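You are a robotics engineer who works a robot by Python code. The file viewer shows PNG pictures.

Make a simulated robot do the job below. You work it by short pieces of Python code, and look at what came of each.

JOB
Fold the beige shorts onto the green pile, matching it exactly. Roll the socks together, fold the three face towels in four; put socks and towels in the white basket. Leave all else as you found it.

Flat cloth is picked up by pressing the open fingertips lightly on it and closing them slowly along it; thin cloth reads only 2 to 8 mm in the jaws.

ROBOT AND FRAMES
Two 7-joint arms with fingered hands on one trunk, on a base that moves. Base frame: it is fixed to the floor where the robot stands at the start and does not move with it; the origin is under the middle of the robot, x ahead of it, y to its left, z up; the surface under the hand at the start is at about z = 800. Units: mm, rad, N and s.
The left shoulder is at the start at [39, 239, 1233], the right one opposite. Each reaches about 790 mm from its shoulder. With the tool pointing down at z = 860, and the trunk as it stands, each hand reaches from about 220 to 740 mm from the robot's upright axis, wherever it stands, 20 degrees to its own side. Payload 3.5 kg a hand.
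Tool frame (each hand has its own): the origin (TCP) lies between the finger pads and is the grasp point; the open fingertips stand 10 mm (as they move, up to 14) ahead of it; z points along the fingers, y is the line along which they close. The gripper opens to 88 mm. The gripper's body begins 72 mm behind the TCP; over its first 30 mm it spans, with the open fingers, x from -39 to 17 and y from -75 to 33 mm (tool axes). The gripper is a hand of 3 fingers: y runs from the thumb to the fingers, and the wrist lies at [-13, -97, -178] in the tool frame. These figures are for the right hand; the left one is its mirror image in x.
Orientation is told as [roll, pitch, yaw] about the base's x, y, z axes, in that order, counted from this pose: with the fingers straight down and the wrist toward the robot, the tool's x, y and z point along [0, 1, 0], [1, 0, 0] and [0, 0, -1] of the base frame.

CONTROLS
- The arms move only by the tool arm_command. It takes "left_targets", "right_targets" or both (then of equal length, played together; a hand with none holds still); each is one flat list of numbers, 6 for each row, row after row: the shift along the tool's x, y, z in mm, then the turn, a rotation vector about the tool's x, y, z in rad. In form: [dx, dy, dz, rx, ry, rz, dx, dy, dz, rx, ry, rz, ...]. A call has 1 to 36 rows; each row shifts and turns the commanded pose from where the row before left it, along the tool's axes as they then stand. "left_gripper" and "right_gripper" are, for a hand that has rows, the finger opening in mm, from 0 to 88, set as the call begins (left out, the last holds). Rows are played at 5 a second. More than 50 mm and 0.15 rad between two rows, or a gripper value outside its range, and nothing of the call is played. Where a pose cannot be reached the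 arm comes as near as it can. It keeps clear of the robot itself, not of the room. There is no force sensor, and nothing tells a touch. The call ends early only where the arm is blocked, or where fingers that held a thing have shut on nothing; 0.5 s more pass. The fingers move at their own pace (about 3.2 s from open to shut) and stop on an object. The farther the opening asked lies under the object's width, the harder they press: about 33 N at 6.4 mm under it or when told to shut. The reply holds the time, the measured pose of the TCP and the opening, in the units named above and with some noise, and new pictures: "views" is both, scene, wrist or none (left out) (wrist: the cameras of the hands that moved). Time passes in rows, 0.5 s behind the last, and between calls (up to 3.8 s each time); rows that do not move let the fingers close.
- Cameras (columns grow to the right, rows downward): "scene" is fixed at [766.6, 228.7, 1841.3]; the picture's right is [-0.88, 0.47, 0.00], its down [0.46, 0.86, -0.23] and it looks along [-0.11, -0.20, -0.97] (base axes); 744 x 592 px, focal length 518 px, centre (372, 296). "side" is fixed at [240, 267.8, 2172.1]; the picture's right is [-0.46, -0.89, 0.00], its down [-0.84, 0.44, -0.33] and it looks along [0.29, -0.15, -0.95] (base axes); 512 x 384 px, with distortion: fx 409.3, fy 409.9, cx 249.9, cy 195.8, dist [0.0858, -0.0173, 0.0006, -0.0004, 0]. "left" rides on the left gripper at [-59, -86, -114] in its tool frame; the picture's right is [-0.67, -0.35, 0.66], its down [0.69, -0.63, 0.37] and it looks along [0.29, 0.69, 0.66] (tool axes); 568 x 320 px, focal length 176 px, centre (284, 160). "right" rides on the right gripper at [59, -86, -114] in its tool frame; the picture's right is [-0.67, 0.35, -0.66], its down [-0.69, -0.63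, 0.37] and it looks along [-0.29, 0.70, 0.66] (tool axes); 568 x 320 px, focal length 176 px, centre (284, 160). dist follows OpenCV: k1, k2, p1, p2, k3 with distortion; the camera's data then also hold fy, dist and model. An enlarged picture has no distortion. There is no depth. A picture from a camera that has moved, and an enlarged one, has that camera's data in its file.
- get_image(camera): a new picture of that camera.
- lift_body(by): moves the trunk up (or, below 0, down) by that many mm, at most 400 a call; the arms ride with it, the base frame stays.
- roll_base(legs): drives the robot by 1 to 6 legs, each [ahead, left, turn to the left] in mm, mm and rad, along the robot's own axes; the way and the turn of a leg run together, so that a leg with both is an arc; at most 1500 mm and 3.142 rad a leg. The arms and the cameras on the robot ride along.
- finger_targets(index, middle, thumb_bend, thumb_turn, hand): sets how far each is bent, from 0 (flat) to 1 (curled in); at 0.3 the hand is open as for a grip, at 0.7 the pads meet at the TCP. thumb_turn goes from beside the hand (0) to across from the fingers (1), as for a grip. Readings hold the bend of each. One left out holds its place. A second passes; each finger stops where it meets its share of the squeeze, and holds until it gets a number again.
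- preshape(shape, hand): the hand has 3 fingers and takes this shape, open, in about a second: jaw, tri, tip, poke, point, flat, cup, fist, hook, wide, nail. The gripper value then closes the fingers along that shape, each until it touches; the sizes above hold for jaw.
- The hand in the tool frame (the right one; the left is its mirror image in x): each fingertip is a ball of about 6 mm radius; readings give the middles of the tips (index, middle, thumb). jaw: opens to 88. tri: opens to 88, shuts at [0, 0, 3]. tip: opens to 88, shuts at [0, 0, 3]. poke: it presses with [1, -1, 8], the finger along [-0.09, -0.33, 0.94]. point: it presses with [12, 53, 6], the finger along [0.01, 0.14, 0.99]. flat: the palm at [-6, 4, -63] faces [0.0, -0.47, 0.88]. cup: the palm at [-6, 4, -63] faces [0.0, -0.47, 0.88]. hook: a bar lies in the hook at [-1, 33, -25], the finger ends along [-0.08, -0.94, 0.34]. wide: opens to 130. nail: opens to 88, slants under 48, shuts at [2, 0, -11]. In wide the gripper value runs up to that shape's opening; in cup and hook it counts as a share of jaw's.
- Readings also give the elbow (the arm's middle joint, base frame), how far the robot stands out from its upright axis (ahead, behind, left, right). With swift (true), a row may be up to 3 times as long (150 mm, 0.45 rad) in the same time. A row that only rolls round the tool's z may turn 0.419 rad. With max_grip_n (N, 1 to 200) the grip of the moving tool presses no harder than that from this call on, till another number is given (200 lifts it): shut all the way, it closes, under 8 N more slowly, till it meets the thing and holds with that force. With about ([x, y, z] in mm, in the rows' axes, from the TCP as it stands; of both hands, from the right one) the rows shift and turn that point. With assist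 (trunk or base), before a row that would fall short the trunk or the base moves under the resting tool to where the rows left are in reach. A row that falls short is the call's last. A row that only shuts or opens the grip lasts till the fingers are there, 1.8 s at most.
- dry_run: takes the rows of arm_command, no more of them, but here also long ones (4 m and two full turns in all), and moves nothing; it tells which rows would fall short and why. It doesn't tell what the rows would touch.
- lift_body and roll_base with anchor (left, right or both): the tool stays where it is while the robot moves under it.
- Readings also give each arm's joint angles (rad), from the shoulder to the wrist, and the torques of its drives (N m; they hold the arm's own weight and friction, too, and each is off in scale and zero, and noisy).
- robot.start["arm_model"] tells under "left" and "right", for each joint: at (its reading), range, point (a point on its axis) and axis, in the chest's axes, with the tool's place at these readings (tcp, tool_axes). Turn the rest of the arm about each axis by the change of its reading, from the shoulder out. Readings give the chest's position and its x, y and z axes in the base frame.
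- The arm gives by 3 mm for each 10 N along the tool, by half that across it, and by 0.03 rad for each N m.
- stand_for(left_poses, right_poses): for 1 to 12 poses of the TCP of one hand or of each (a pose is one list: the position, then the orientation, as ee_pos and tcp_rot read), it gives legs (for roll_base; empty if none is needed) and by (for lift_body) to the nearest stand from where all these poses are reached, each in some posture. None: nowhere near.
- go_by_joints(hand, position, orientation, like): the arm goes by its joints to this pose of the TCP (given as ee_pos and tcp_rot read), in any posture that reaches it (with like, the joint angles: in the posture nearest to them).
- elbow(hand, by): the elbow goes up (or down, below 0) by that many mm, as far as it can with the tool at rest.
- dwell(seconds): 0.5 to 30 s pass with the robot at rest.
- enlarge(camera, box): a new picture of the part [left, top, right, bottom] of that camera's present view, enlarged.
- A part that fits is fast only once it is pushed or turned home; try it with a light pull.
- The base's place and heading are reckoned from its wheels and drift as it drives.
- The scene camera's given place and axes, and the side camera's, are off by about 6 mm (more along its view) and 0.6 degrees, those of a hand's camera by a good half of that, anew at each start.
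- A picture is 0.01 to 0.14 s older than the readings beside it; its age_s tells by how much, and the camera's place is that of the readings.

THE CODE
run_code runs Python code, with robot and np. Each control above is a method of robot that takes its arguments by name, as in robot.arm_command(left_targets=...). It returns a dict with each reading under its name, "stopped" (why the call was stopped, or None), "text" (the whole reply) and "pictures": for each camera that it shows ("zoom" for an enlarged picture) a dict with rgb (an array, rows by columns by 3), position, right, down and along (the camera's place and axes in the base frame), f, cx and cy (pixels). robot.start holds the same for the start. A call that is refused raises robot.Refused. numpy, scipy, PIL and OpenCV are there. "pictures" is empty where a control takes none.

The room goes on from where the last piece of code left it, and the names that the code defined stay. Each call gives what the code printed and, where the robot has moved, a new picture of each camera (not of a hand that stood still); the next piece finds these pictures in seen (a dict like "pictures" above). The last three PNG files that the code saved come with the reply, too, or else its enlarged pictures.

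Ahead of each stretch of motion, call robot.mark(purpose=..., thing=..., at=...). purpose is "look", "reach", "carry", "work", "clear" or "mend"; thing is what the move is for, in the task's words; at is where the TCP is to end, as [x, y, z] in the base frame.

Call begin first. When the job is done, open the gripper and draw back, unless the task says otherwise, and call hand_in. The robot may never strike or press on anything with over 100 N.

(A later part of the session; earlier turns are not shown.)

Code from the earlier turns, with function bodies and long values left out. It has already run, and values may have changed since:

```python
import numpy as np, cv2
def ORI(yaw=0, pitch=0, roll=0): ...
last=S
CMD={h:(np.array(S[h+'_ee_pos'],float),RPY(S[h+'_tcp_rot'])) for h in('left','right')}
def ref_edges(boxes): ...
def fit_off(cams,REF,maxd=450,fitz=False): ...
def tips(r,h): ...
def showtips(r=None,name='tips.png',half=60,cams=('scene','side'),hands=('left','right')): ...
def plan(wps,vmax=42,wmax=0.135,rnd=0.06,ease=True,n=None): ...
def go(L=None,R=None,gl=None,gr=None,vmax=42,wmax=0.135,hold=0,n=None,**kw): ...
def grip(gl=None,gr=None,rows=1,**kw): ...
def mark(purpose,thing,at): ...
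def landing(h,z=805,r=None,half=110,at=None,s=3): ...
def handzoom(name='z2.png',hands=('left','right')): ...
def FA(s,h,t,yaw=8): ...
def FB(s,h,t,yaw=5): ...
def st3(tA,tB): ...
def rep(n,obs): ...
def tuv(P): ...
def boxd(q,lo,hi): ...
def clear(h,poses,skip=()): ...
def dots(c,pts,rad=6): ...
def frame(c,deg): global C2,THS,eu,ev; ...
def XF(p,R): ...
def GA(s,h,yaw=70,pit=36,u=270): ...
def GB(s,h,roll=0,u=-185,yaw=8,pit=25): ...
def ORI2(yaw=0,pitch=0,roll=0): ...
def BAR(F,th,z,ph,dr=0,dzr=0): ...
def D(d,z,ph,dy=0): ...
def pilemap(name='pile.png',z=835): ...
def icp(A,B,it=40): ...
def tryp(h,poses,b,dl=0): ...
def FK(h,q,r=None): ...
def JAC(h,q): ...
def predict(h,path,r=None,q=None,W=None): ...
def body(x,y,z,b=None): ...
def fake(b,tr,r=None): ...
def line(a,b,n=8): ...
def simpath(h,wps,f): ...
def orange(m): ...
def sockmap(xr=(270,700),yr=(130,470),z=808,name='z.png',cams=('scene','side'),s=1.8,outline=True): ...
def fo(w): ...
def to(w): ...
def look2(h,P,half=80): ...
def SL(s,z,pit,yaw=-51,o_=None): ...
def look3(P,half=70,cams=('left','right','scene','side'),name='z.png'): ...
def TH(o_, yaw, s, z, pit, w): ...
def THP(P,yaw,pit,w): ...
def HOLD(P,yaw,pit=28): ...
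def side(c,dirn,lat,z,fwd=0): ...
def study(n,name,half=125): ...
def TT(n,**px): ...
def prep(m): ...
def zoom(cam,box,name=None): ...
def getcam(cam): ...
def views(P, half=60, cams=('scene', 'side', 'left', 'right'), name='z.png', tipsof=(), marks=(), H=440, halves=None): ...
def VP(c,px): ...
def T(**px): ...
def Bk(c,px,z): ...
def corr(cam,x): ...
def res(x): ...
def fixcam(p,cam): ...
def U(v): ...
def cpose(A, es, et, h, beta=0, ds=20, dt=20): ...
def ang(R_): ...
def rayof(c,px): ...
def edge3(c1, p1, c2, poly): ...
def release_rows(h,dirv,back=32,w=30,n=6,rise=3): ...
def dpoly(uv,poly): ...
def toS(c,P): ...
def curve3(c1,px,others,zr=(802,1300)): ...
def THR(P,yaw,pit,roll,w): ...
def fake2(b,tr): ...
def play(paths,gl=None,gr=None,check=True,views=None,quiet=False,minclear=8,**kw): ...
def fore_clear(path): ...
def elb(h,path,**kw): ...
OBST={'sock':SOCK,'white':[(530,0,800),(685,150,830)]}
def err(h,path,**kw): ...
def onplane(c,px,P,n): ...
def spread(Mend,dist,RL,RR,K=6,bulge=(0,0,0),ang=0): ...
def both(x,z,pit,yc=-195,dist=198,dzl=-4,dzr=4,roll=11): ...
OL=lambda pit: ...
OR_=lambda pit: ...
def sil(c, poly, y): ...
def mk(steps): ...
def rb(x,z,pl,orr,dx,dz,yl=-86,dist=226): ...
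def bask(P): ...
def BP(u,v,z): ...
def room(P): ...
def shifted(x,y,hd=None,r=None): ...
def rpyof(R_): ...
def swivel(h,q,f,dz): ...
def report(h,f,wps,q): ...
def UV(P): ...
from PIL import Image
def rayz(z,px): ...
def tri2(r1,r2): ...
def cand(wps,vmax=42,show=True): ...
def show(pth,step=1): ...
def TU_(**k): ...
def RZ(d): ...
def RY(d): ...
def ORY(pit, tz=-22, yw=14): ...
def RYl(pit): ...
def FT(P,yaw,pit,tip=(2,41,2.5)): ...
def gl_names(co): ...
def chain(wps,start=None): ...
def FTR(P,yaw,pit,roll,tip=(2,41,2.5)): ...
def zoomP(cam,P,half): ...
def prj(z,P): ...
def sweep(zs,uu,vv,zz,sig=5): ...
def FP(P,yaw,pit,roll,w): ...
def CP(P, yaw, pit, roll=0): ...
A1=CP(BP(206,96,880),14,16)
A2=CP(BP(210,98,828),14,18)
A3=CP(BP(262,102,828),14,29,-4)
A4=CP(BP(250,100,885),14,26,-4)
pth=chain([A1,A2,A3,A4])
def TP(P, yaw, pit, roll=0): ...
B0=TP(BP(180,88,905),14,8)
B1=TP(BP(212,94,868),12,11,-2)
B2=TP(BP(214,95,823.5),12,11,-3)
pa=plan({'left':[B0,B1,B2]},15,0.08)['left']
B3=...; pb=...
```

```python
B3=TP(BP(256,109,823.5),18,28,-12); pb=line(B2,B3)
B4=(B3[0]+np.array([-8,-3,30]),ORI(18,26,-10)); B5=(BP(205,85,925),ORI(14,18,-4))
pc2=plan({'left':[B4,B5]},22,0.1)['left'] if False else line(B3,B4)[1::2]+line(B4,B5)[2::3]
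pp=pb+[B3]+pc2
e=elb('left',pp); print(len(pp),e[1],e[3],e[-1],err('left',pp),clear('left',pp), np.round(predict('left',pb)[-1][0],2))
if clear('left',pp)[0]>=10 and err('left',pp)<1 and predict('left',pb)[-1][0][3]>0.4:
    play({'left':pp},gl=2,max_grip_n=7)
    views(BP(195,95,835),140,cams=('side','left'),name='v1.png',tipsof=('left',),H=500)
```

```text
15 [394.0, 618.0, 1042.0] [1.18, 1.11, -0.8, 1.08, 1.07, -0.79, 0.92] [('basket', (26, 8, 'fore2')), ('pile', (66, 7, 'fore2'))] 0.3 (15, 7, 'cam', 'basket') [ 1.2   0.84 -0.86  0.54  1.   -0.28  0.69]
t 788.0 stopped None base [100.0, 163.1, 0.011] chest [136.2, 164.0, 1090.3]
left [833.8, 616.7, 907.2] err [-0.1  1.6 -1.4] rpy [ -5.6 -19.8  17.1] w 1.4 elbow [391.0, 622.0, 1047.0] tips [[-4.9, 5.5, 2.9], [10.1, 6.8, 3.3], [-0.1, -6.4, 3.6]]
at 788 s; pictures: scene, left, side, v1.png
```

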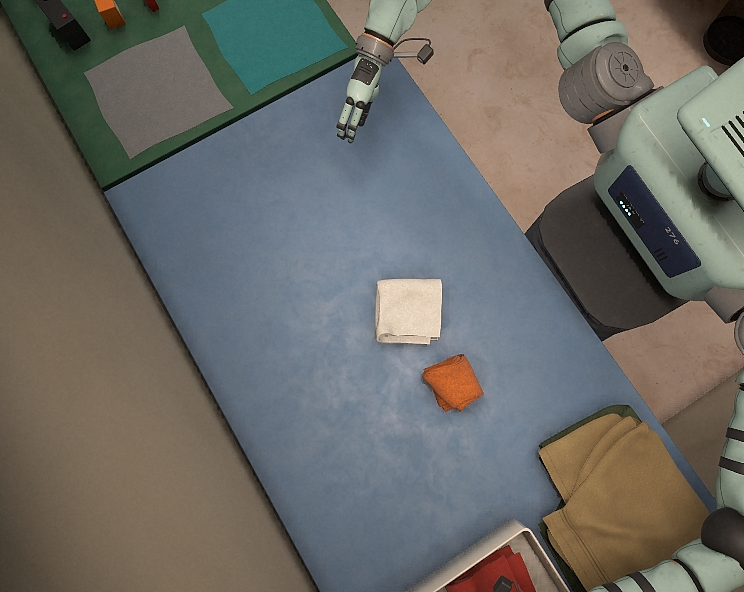

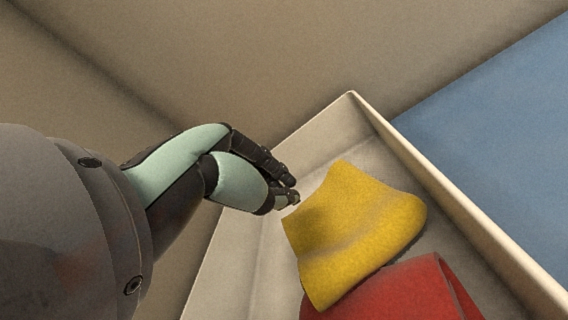

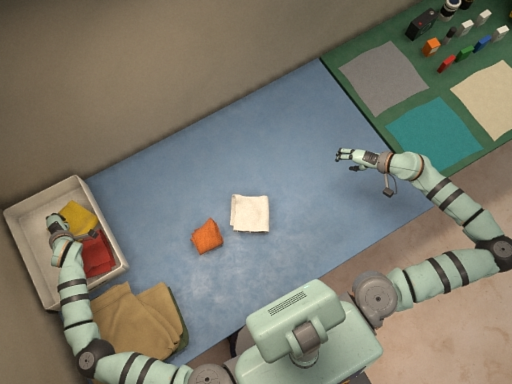

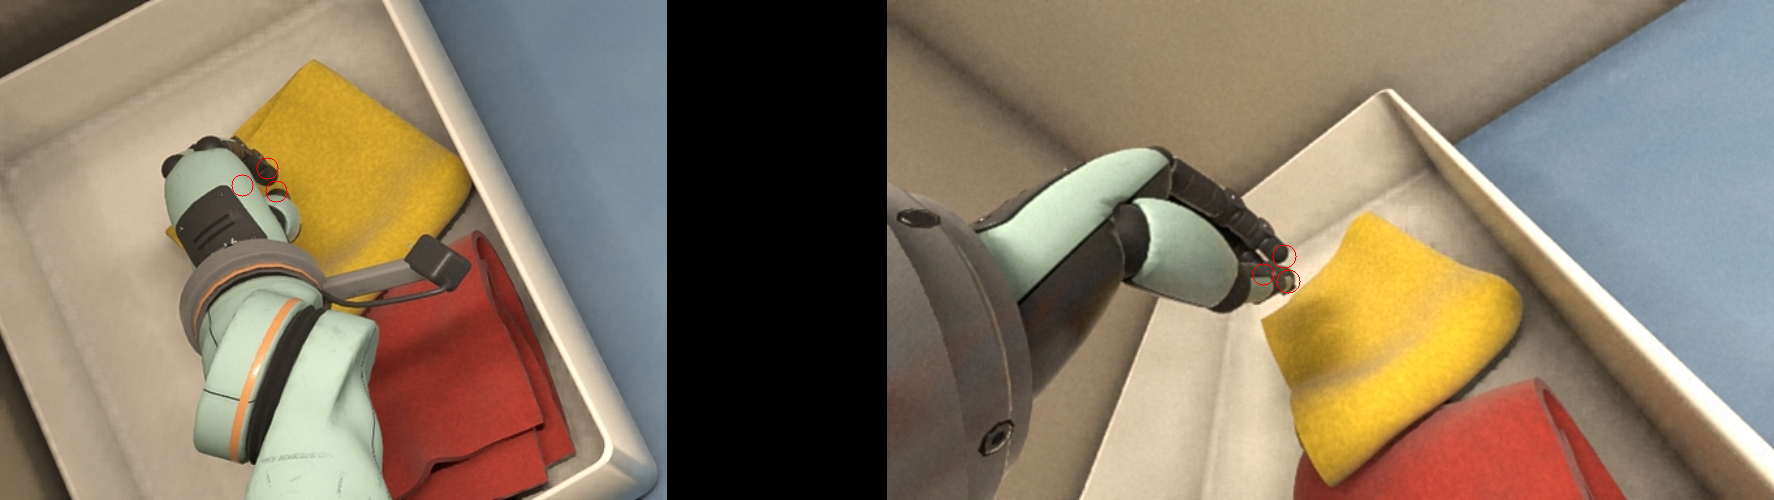

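```python
views(np.array([605,70,812]),95,cams=('scene','side','right'),name='v1.png',H=500)
```

```text
at 788 s; pictures: v1.png
```

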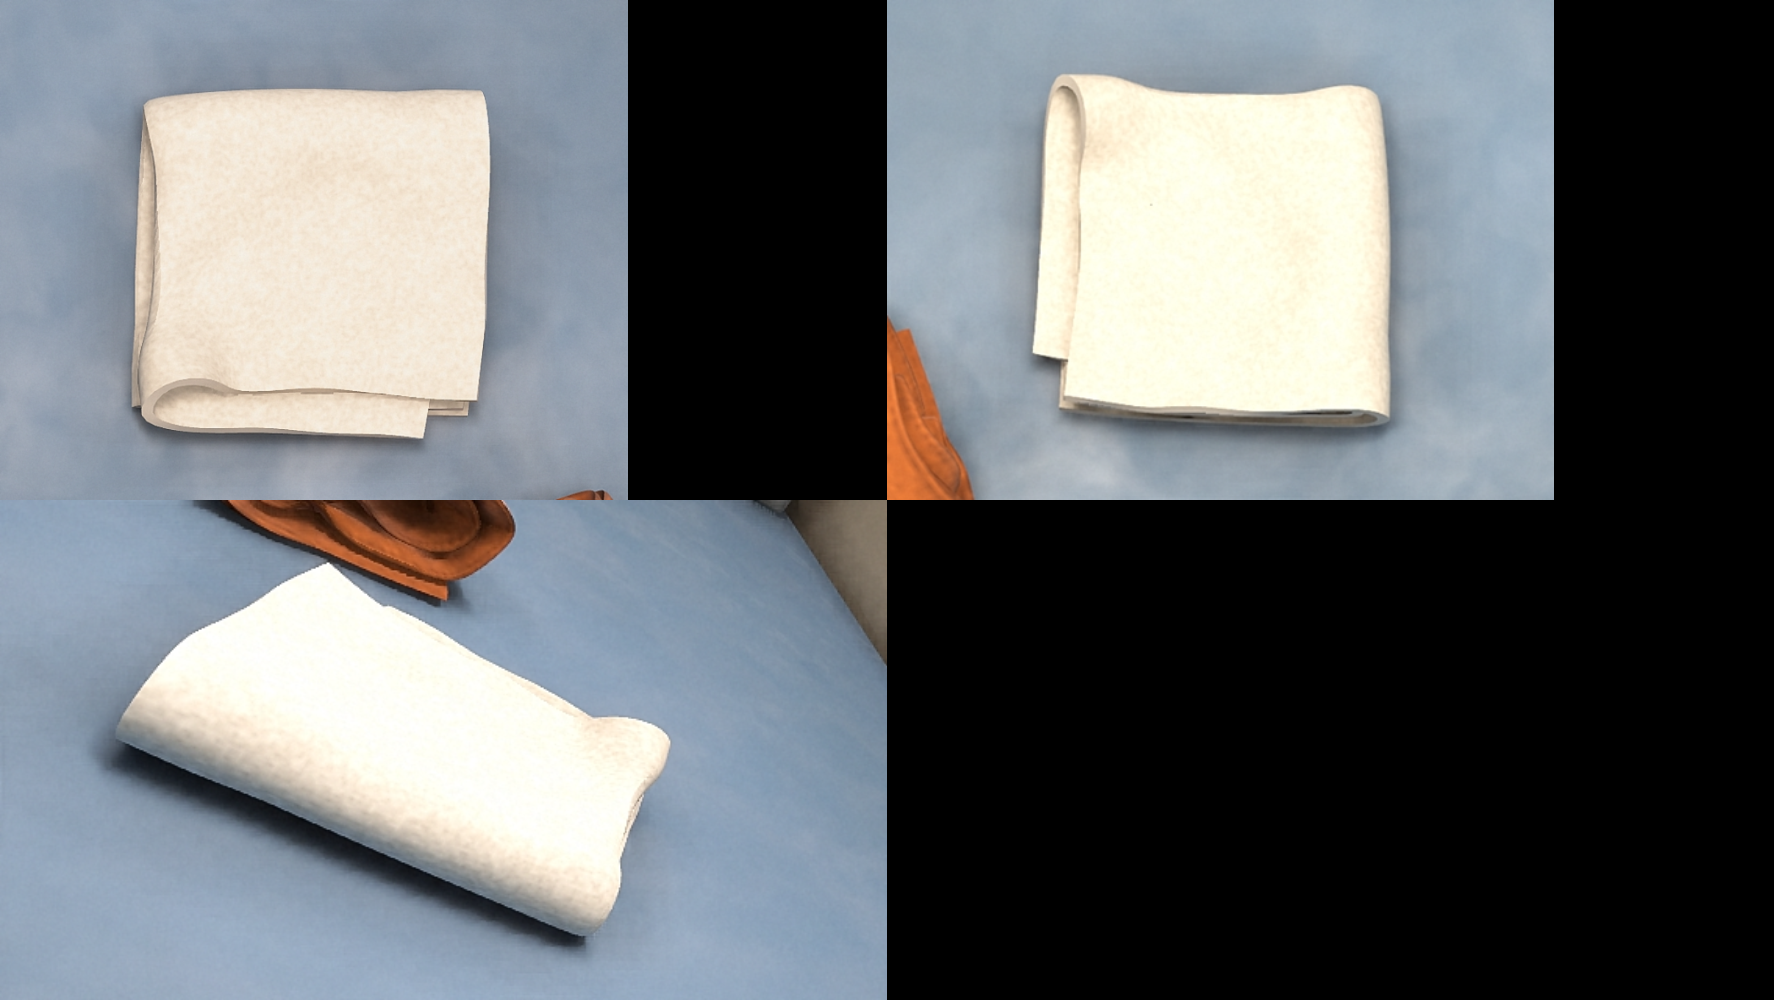

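```python
print('NR',T(scene=(483,93),side=(1389,418),right=(118,730)),'K',T(scene=(146,104),side=(1378,96),right=(603,918)))
print('L1',T(scene=(477,400),side=(1065,397),right=(329,563)),'L2',T(scene=(423,437),side=(1033,353)),'L4',T(scene=(468,414),side=(1060,407)))
print('fold mid',[np.round(Bk('scene',(315,89),z_)) for z_ in (812,818)],[np.round(Bk('side',(1390,255),z_)) for z_ in (812,818)])
print('inner apex', Bk('side',(1355,413),815), Bk('side',(1388,418),815))
Rw=ORI(-116,-12,0)
nW=RZ(-116)[:,0]
Pw=np.array([577,18,0])-nW*14+np.array([0,0,817])
print(Pw)
wps=[(BP(130,20,985),ORI(0,10,0)),(np.array([680,330,990]),ORI(-45,0,0)),(np.array([605,120,935]),ORI(-98,-8,0)),(Pw+np.array([0,0,62]),Rw)]
pth=plan({'left':wps},45,0.135)['left']
def showb(pth,step=1):
    out=predict('left',pth)
    for i,((p,R),o) in enumerate(zip(pth,out)):
        if i%step and i!=len(pth)-1: continue
        print(i,np.round(p).astype(int).tolist(),'q',np.round(o[0],2).tolist(),'elb',np.round(o[1][3]).astype(int).tolist())
full=pth+line(pth[-1],(Pw,Rw))
showb(full,2); print(len(pth),elb('left',full),err('left',full),clear('left',pth))
```

```text
NR (array([519.3,  45.4, 811. ]), [1.9, 0.4, 2.2]) K (array([634.1, -10.6, 816.4]), [1.0, 2.4, 1.6])
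L1 (array([581. , 149.8, 821.8]), [0.5, 1.5, 1.1]) L2 (array([603.7, 151.7, 808.8]), [0.7, 0.7]) L4 (array([582.7, 151.4, 799. ]), [0.6, 0.6])
fold mid [array([574.,  14., 812.]), array([575.,  15., 818.])] [array([575.,  15., 812.]), array([573.,  16., 818.])]
inner apex [525.7  56.6 815. ] [518.4  46.6 815. ]
[583.13719606  30.58311665 817.        ]
0 [828, 609, 914] q [1.19, 1.15, -0.84, 1.14, 1.11, -0.81, 0.94] elb [390, 625, 1050]
2 [778, 563, 960] q [1.23, 1.3, -0.84, 1.43, 1.36, -1.04, 0.9] elb [367, 647, 1084]
4 [739, 502, 986] q [1.29, 1.34, -0.84, 1.6, 1.57, -1.19, 0.79] elb [363, 650, 1102]
6 [714, 430, 988] q [1.34, 1.28, -0.84, 1.67, 1.72, -1.26, 0.65] elb [380, 638, 1101]
8 [690, 359, 989] q [1.41, 1.17, -0.86, 1.69, 1.87, -1.35, 0.53] elb [407, 614, 1098]
10 [667, 294, 981] q [1.46, 1.03, -0.89, 1.68, 1.96, -1.42, 0.4] elb [434, 582, 1090]
12 [645, 233, 965] q [1.5, 0.87, -0.92, 1.64, 2.02, -1.48, 0.25] elb [460, 541, 1080]
14 [623, 171, 948] q [1.55, 0.68, -0.96, 1.54, 2.08, -1.55, 0.09] elb [481, 488, 1071]
16 [602, 106, 926] q [1.59, 0.46, -1.0, 1.38, 2.13, -1.63, -0.09] elb [493, 421, 1062]
18 [585, 39, 884] q [1.63, 0.19, -1.04, 1.11, 2.12, -1.68, -0.32] elb [485, 339, 1048]
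20 [583, 31, 871] q [1.62, 0.15, -1.05, 1.06, 2.1, -1.67, -0.37] elb [482, 328, 1043]
22 [583, 31, 856] q [1.59, 0.14, -1.06, 1.05, 2.07, -1.65, -0.39] elb [480, 327, 1034]
24 [583, 31, 840] q [1.57, 0.13, -1.07, 1.03, 2.04, -1.63, -0.42] elb [477, 326, 1025]
26 [583, 31, 825] q [1.54, 0.11, -1.08, 1.02, 2.02, -1.6, -0.45] elb [475, 325, 1017]
27 [583, 31, 817] q [1.53, 0.11, -1.08, 1.01, 2.0, -1.59, -0.46] elb [473, 324, 1013]
20 ('elbow end', [473.0, 324.0, 1013.0], 'q', [1.53, 0.11, -1.08, 1.01, 2.0, -1.59, -0.46], 'min clear', [('wallL', (32, 3, 'elbow')), ('sock', (113, 27, 'fore0'))]) 0.3 (82, 0, 'thumb', 'basket')
at 788 s; pictures: none, as the robot has not moved
```

```python
def simlay(v0,yaw,u0=-5,pit=-22,q=None):
    wps=[(Pw+np.array([0,10,80]),Rw),(np.array([600,130,1000]),ORI(-85,-14,0)),(np.array([610,330,1020]),ORI(-35,-18,0)),(BP(u0-25,v0-45,1005),ORI(yaw-8,pit,0)),(BP(u0,v0-8,982),ORI(yaw,pit,0)),(BP(48,v0,960),ORI(yaw,pit,0)),(BP(92,v0,905),ORI(yaw,pit+2,0)),(BP(116,v0,862),ORI(yaw,pit+6,0))]
    return chain(wps,(Pw,Rw))[::3]
for v0,yaw,u0,pit in [(85,4,-5,-22),(75,10,-5,-22),(75,10,15,-28)]:
    L_=simlay(v0,yaw,u0,pit)
    e=elb('left',full+L_); print(v0,yaw,u0,pit,e[1],e[3],e[-1],err('left',full+L_))
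showb(full+L_,3)
```

```text
85 4 -5 -22 [403.0, 617.0, 1091.0] [1.42, 1.19, -1.24, 1.02, 1.93, -1.29, 0.57] [('wallL', (11, 40, 'elbow')), ('sock', (113, 27, 'fore0'))] 0.4
75 10 -5 -22 [404.0, 617.0, 1095.0] [1.44, 1.19, -1.27, 1.06, 1.89, -1.29, 0.74] [('wallL', (13, 40, 'elbow')), ('sock', (113, 27, 'fore0'))] 0.4
75 10 15 -28 [423.0, 596.0, 1092.0] [1.48, 1.1, -1.29, 0.88, 2.01, -1.43, 0.68] [('wallL', (31, 39, 'elbow')), ('sock', (113, 27, 'fore0'))] 0.4
0 [828, 609, 914] q [1.19, 1.15, -0.84, 1.14, 1.11, -0.81, 0.94] elb [390, 625, 1050]
3 [754, 535, 980] q [1.27, 1.34, -0.84, 1.53, 1.49, -1.14, 0.86] elb [361, 652, 1098]
6 [714, 430, 988] q [1.34, 1.28, -0.84, 1.67, 1.72, -1.26, 0.65] elb [380, 638, 1101]
9 [678, 325, 987] q [1.44, 1.1, -0.87, 1.69, 1.92, -1.39, 0.47] elb [421, 598, 1095]
12 [645, 233, 965] q [1.5, 0.87, -0.92, 1.64, 2.02, -1.48, 0.25] elb [460, 541, 1080]
15 [612, 140, 940] q [1.57, 0.58, -0.98, 1.47, 2.12, -1.59, 0.0] elb [488, 457, 1067]
18 [585, 39, 884] q [1.63, 0.19, -1.04, 1.11, 2.12, -1.68, -0.32] elb [485, 339, 1048]
21 [583, 31, 864] q [1.61, 0.14, -1.06, 1.05, 2.09, -1.66, -0.38] elb [481, 328, 1038]
24 [583, 31, 840] q [1.57, 0.13, -1.07, 1.03, 2.04, -1.63, -0.42] elb [477, 326, 1025]
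27 [583, 31, 817] q [1.53, 0.11, -1.08, 1.01, 2.0, -1.59, -0.46] elb [473, 324, 1013]
30 [583, 39, 887] q [1.63, 0.19, -1.04, 1.11, 2.13, -1.7, -0.33] elb [485, 338, 1050]
33 [600, 130, 1000] q [1.78, 0.58, -1.06, 1.45, 2.22, -1.69, 0.28] elb [492, 436, 1129]
36 [610, 356, 1018] q [1.77, 1.23, -1.19, 1.79, 2.22, -1.7, 0.96] elb [406, 602, 1173]
39 [617, 550, 999] q [1.7, 1.5, -1.31, 1.54, 2.31, -1.82, 1.06] elb [342, 652, 1173]
42 [646, 583, 974] q [1.65, 1.43, -1.32, 1.34, 2.25, -1.77, 1.0] elb [359, 645, 1159]
45 [688, 590, 932] q [1.58, 1.27, -1.31, 1.11, 2.16, -1.67, 0.86] elb [394, 623, 1134]
48 [725, 592, 878] q [1.51, 1.13, -1.3, 0.92, 2.04, -1.49, 0.72] elb [419, 601, 1102]
49 [734, 593, 862] q [1.48, 1.1, -1.29, 0.88, 2.01, -1.43, 0.68] elb [423, 596, 1092]
at 788 s; pictures: none, as the robot has not moved
```

```python
Rw=ORI(-116,-15,0)
Pw=np.array([579.5,25.7,816.5])
wps=[(BP(130,20,985),ORI(0,10,0)),(np.array([680,330,990]),ORI(-45,0,0)),(np.array([605,120,935]),ORI(-98,-10,0)),(Pw+np.array([0,0,48]),Rw)]
pth=plan({'left':wps},45,0.135)['left']
print(len(pth),elb('left',pth),err('left',pth),clear('left',pth))
mark('reach','white face towel',Pw)
play({'left':pth},gl=37,max_grip_n=8)
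tpm=[Pw+np.array(last['left_ee_pos'])-CMD['left'][0]+Rw@np.array(t) for t in last['left_fingertips']]
print(np.round(tpm,1))
views(np.array([590,40,812]),80,cams=('scene','side','left','right'),name='v1.png',marks=tpm)
```

```text
21 ('elbow end', [479.0, 317.0, 1044.0], 'q', [1.63, 0.12, -1.08, 1.04, 2.07, -1.68, -0.34], 'min clear', [('wallL', (33, 3, 'elbow')), ('basket', (122, 0, 'fore2'))]) 0.2 (82, 0, 'thumb', 'basket')
t 792.6 stopped None base [100.0, 163.1, 0.011] chest [136.5, 162.1, 1089.0]
left [579.1, 26.6, 864.8] err [-0.4  0.9  0.3] rpy [   0.2   15.1 -115.7] w 35.7 elbow [480.0, 323.0, 1045.0] tips [[-4.9, 23.9, 3.6], [10.2, 23.8, 2.7], [-0.1, -25.5, 3.1]]
[[565.    8.8 807.1]
 [578.5   2.1 808. ]
 [590.2  49.5 820.4]]
at 793 s; pictures: scene, left, side, v1.png
```

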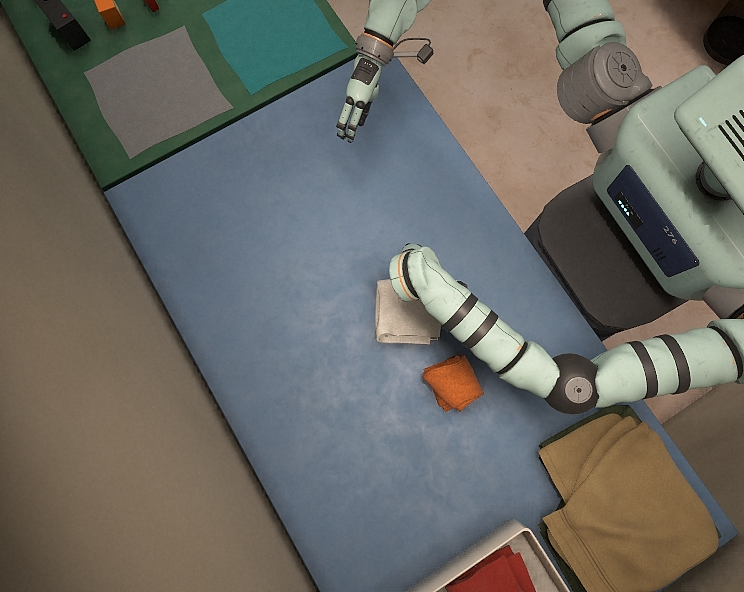

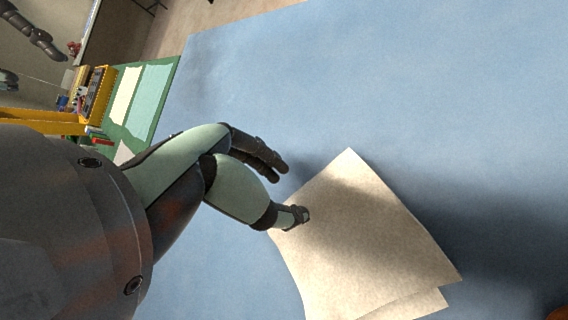

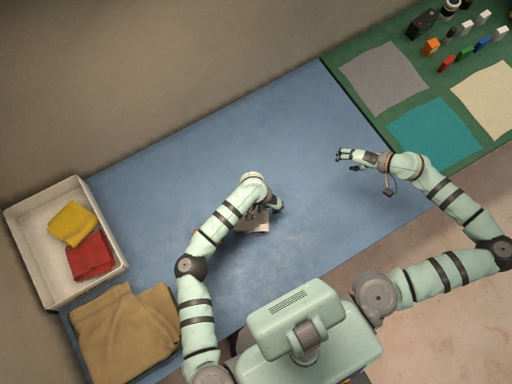

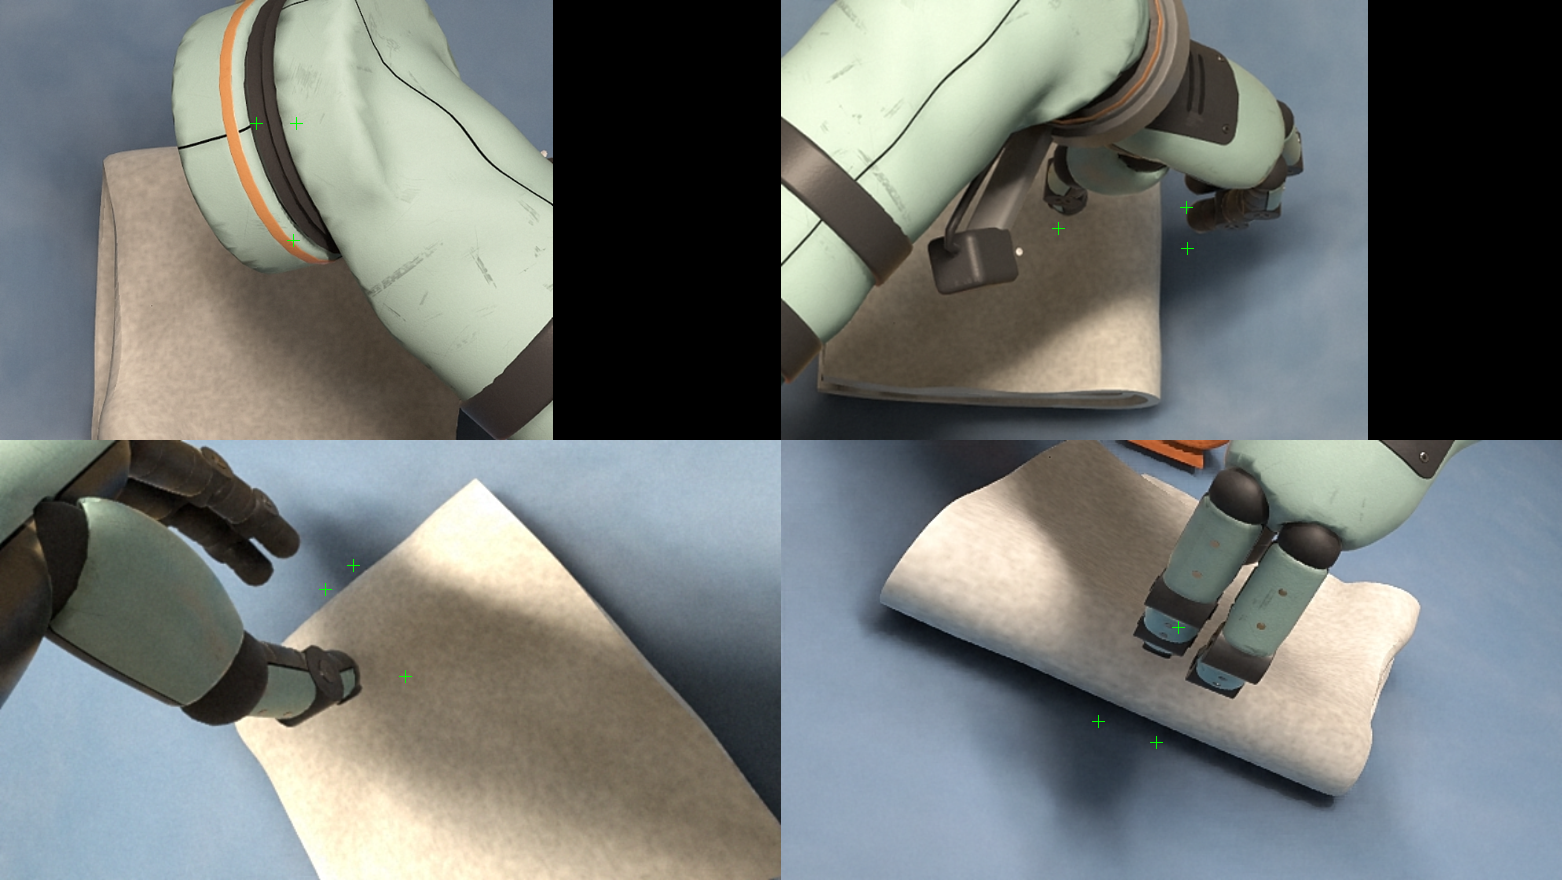

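```python
views(BP(160,100,825),150,cams=('side',),name='v1.png',H=500)
print([np.round(UV(Bk('side',px,z_))[:2]).tolist() for px,z_ in []])
z1=robot.enlarge(camera='side',box=[36,192,126,292])['pictures']['zoom']
Image.fromarray(z1['rgb']).resize((z1['rgb'].shape[1]*2,z1['rgb'].shape[0]*2),Image.LANCZOS).save('v2.png')
views(BP(215,110,825),75,cams=('side',),name='v3.png',H=500)
```

```text
[]
at 793 s; pictures: v1.png, v2.png, v3.png
```

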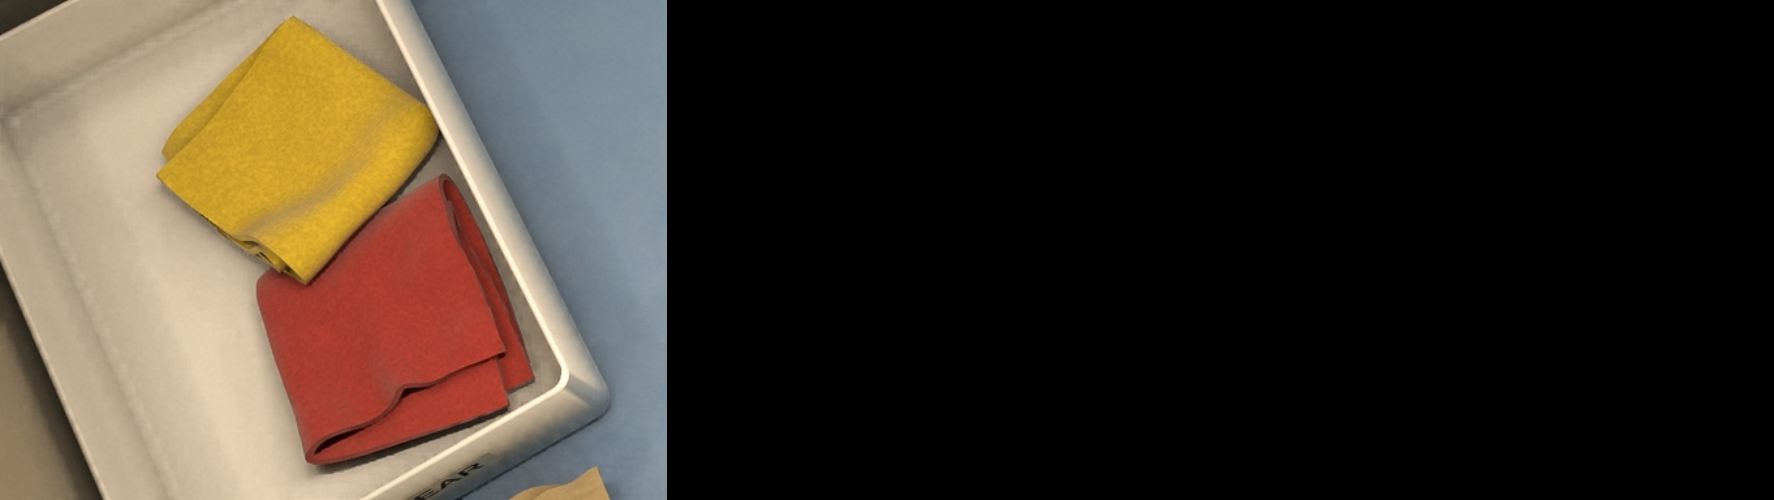

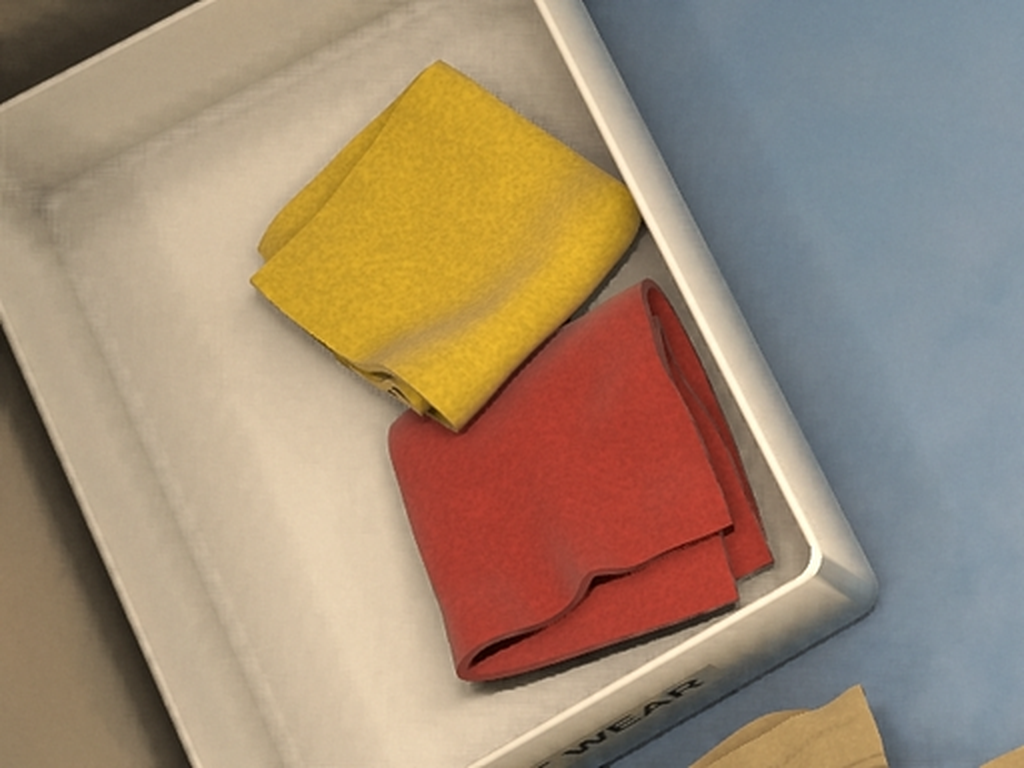

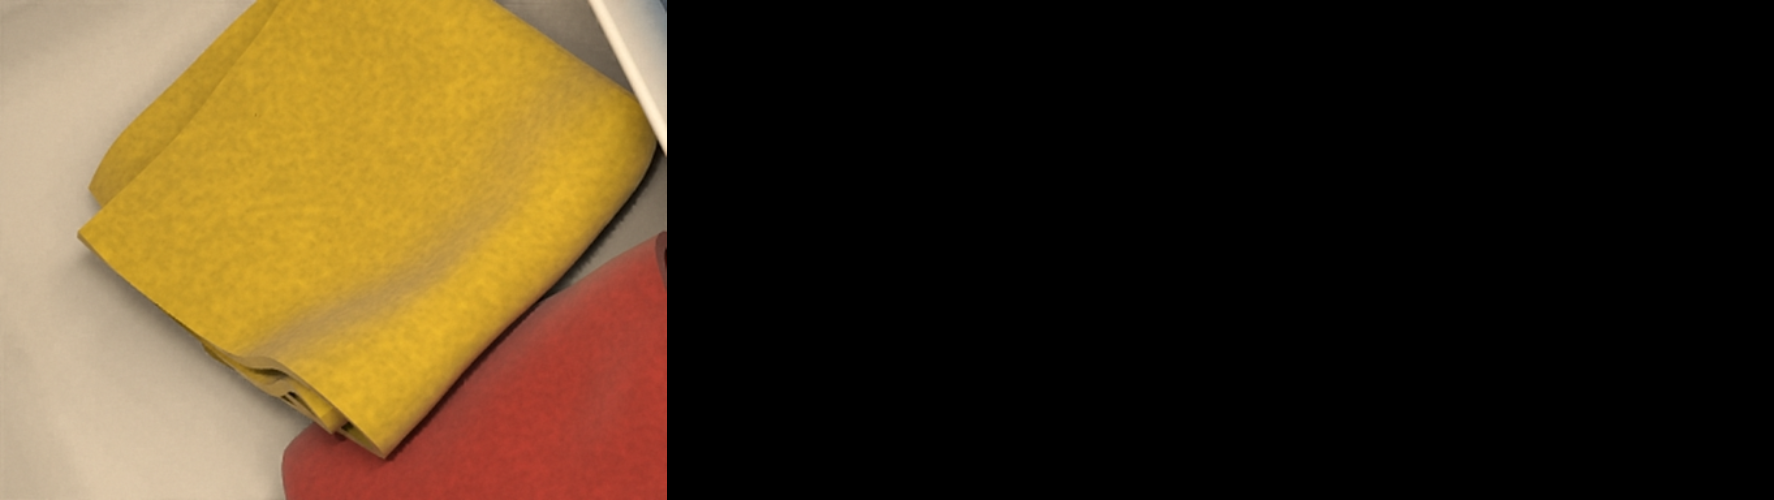

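```python
print([np.round(UV(Bk('side',px,z_))[:2]).tolist() for px,z_ in [((78,235),820),((90,190),810),((205,348),812),((387,458),845),((335,435),835),((655,130),835)]])
views(BP(190,150,822),26,cams=('side',),name='v1.png',H=500)
c=getcam('side')
z1=robot.enlarge(camera='side',box=[56,226,80,250])['pictures']['zoom']
a=z1['rgb'].astype(float); a=np.clip((a-a.min())/(np.percentile(a,99)-a.min()),0,1)**0.7*255
Image.fromarray(a.astype(np.uint8)).resize((1280,960),Image.LANCZOS).save('v2.png')
```

```text
[[261.0, 174.0], [277.0, 168.0], [213.0, 157.0], [142.0, 115.0], [160.0, 128.0], [196.0, 11.0]]
at 793 s; pictures: v1.png, v2.png
```

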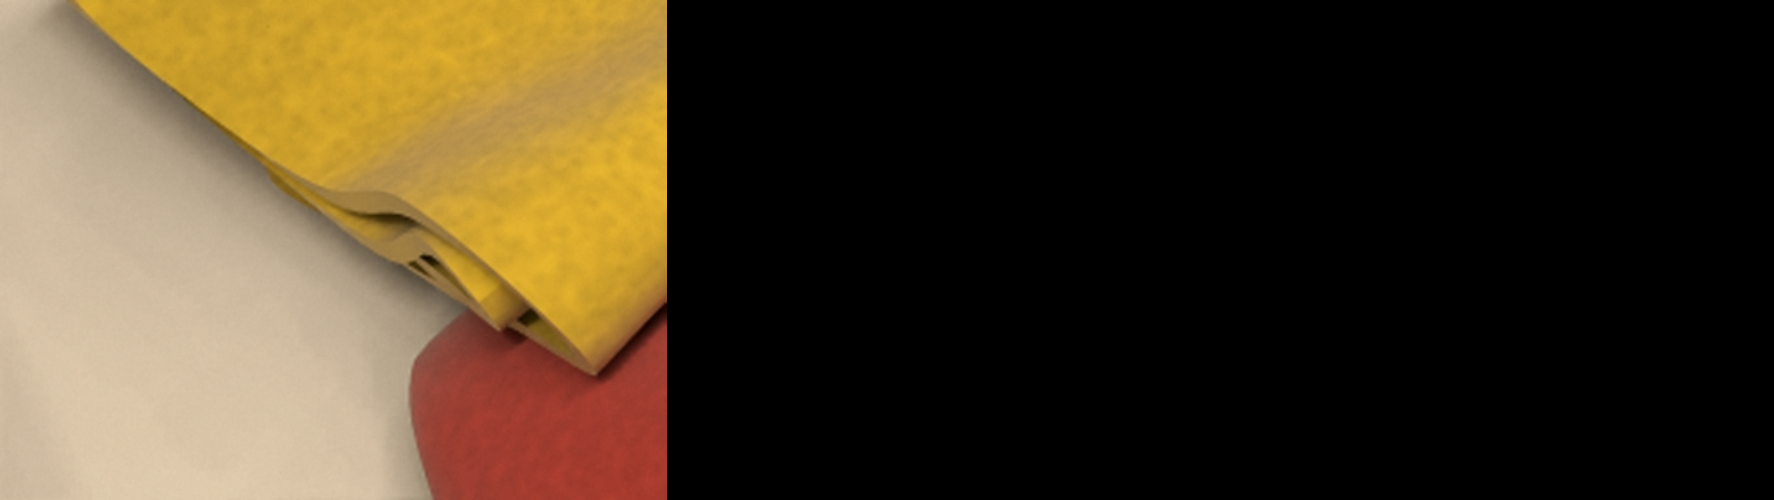

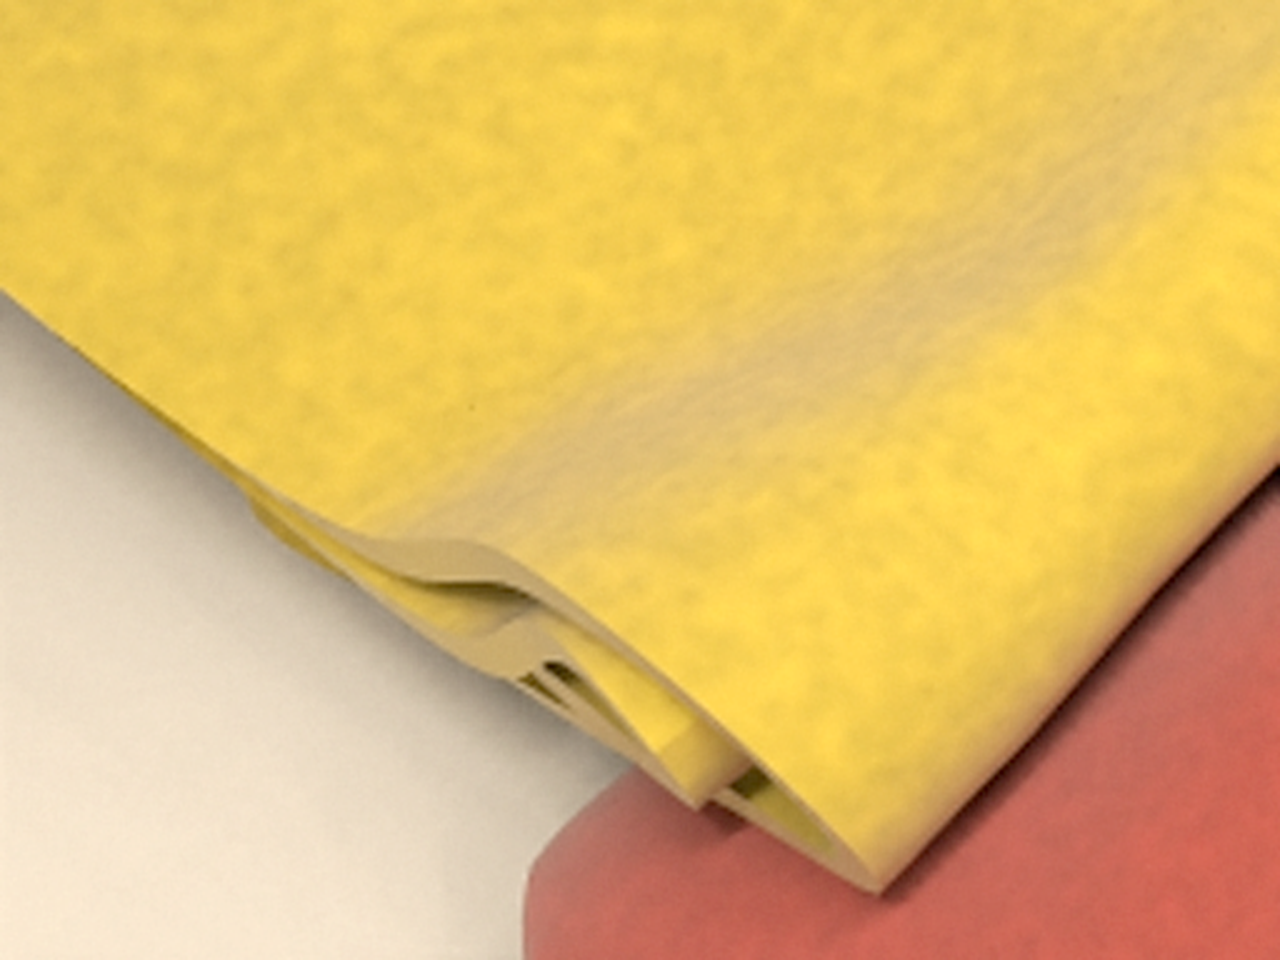

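```python
OBST.pop('white',None)
Pw=np.array([579.5,25.7,816.3])
go(L=[(Pw,Rw)],vmax=17)
print(np.round(tips(last,'left'),1))
play({'left':[(Pw,Rw)]*7},gl=0,max_grip_n=8)
print(np.round(tips(last,'left'),1))
views(np.array([590,45,815]),80,cams=('scene','side','left','right'),name='v1.png',tipsof=('left',))
```

```text
t 794.0 stopped None base [100.0, 163.1, 0.011] chest [136.3, 161.9, 1089.1]
left [580.2, 26.6, 817.3] err [0.7 0.9 1. ] rpy [   0.2   15.  -115.6] w 36.0 elbow [473.0, 320.0, 1018.0] tips [[-4.9, 23.9, 3.6], [10.2, 23.8, 2.7], [-0.1, -25.5, 3.1]]
[[566.2   8.7 807.6]
 [579.8   2.1 808.6]
 [591.1  49.6 820.9]]
t 797.4 stopped None base [100.0, 163.1, 0.011] chest [136.1, 162.0, 1089.0]
left [579.6, 26.0, 817.4] err [0.1 0.3 1.1] rpy [   0.2   15.1 -115.6] w 1.7 elbow [473.0, 319.0, 1018.0] tips [[-5.2, 2.7, 4.1], [9.1, 1.1, 4.4], [1.1, -18.5, 3.2]]
[[574.3  26.9 812.7]
 [587.9  22.1 812.9]
 [588.7  42.4 819.1]]
at 797 s; pictures: scene, left, side, v1.png
```

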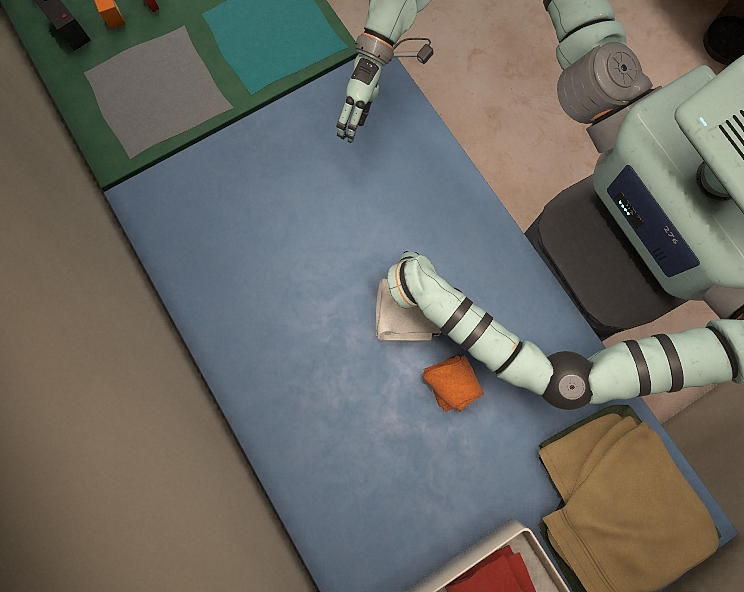

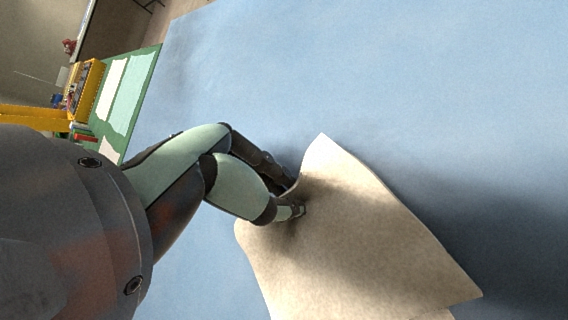

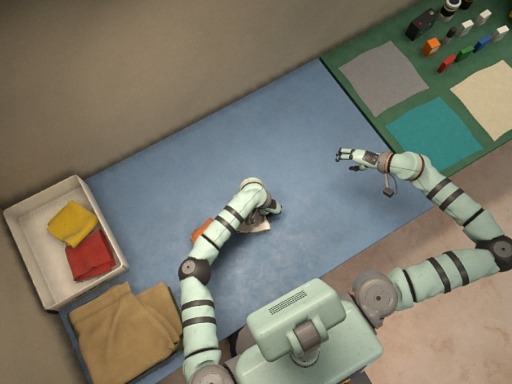

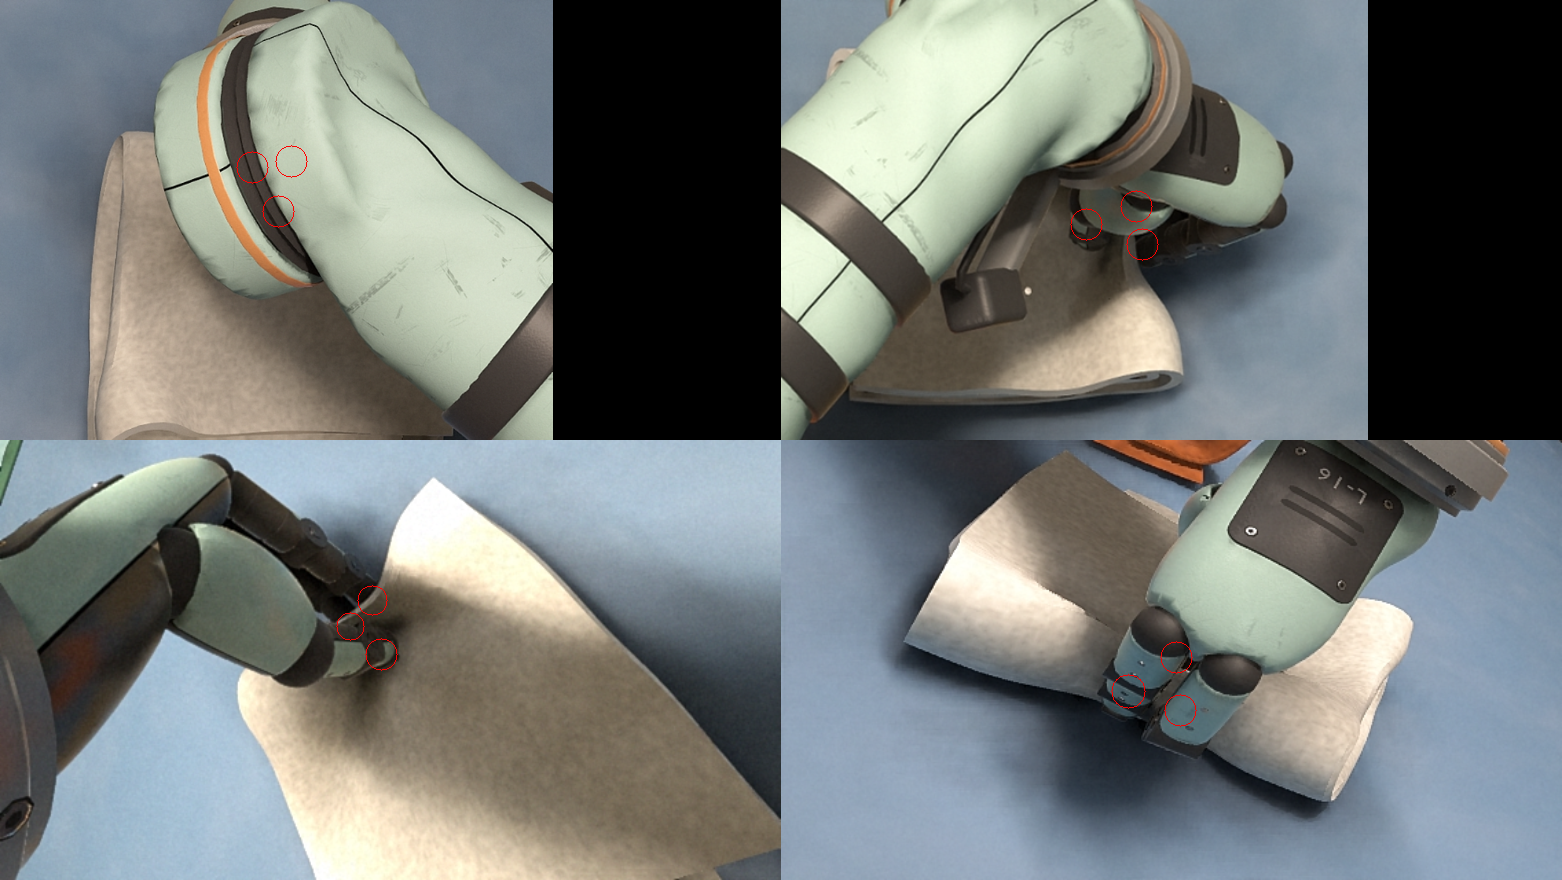

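```python
views(np.array([583,32,822]),28,cams=('side','left'),name='v1.png',tipsof=('left',),H=500)
```

```text
at 797 s; pictures: v1.png
```

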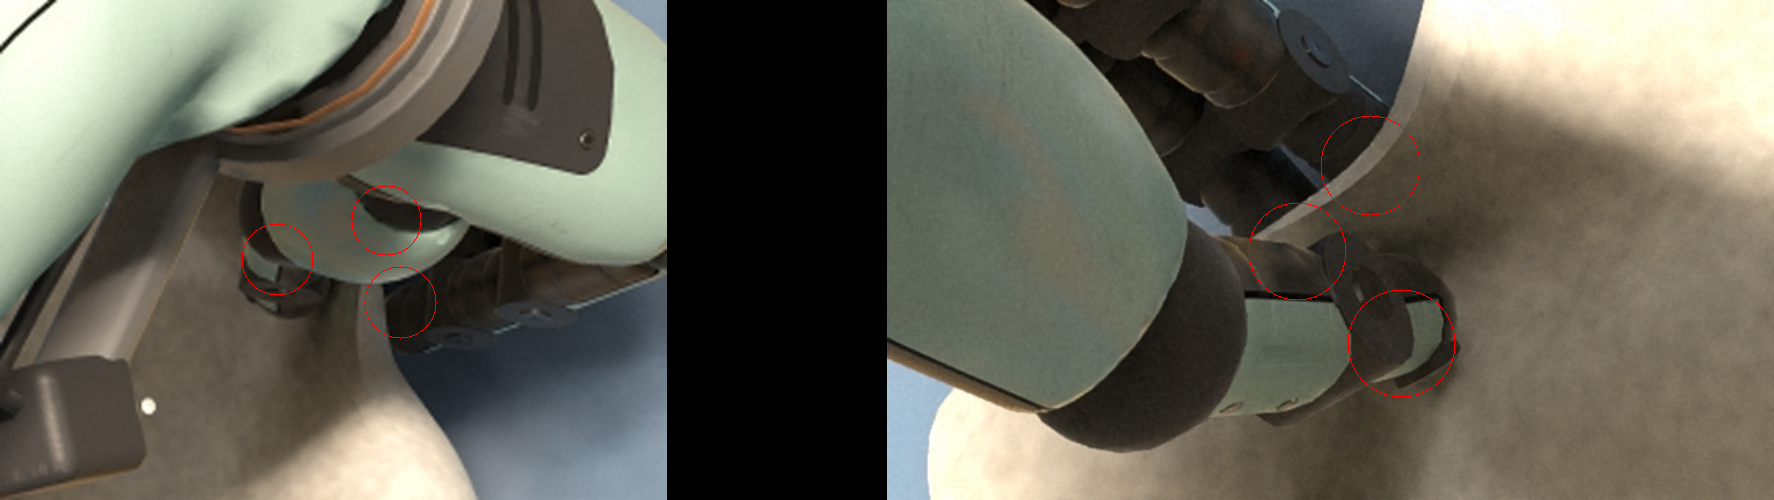

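```python
mark('carry','white face towel',BP(116,75,862))
rows=[(Pw+np.array([0.2*h,0.3*h,h]),Rw) for h in (2,5,10,17,26,36,48)]
play({'left':rows},gl=0,max_grip_n=10)
print(np.round(tips(last,'left'),1))
views(np.array([595,55,840]),80,cams=('scene','side','left','right'),name='v1.png',tipsof=('left',))
views(np.array(last['left_ee_pos']),30,cams=('side','left'),name='v2.png',tipsof=('left',),H=500)
```

```text
t 799.2 stopped None base [100.0, 163.1, 0.011] chest [136.5, 162.0, 1089.0]
left [589.7, 41.1, 864.6] err [0.6 1.  0.3] rpy [   0.2   15.  -115.6] w 0.0 elbow [482.0, 334.0, 1043.0] tips [[-1.2, 2.3, 2.8], [10.5, 1.8, 4.7], [2.1, -17.5, 2.9]]
[[588.   40.3 861.3]
 [599.   36.1 859.6]
 [599.2  56.1 866.3]]
at 799 s; pictures: scene, left, side, v1.png, v2.png
```

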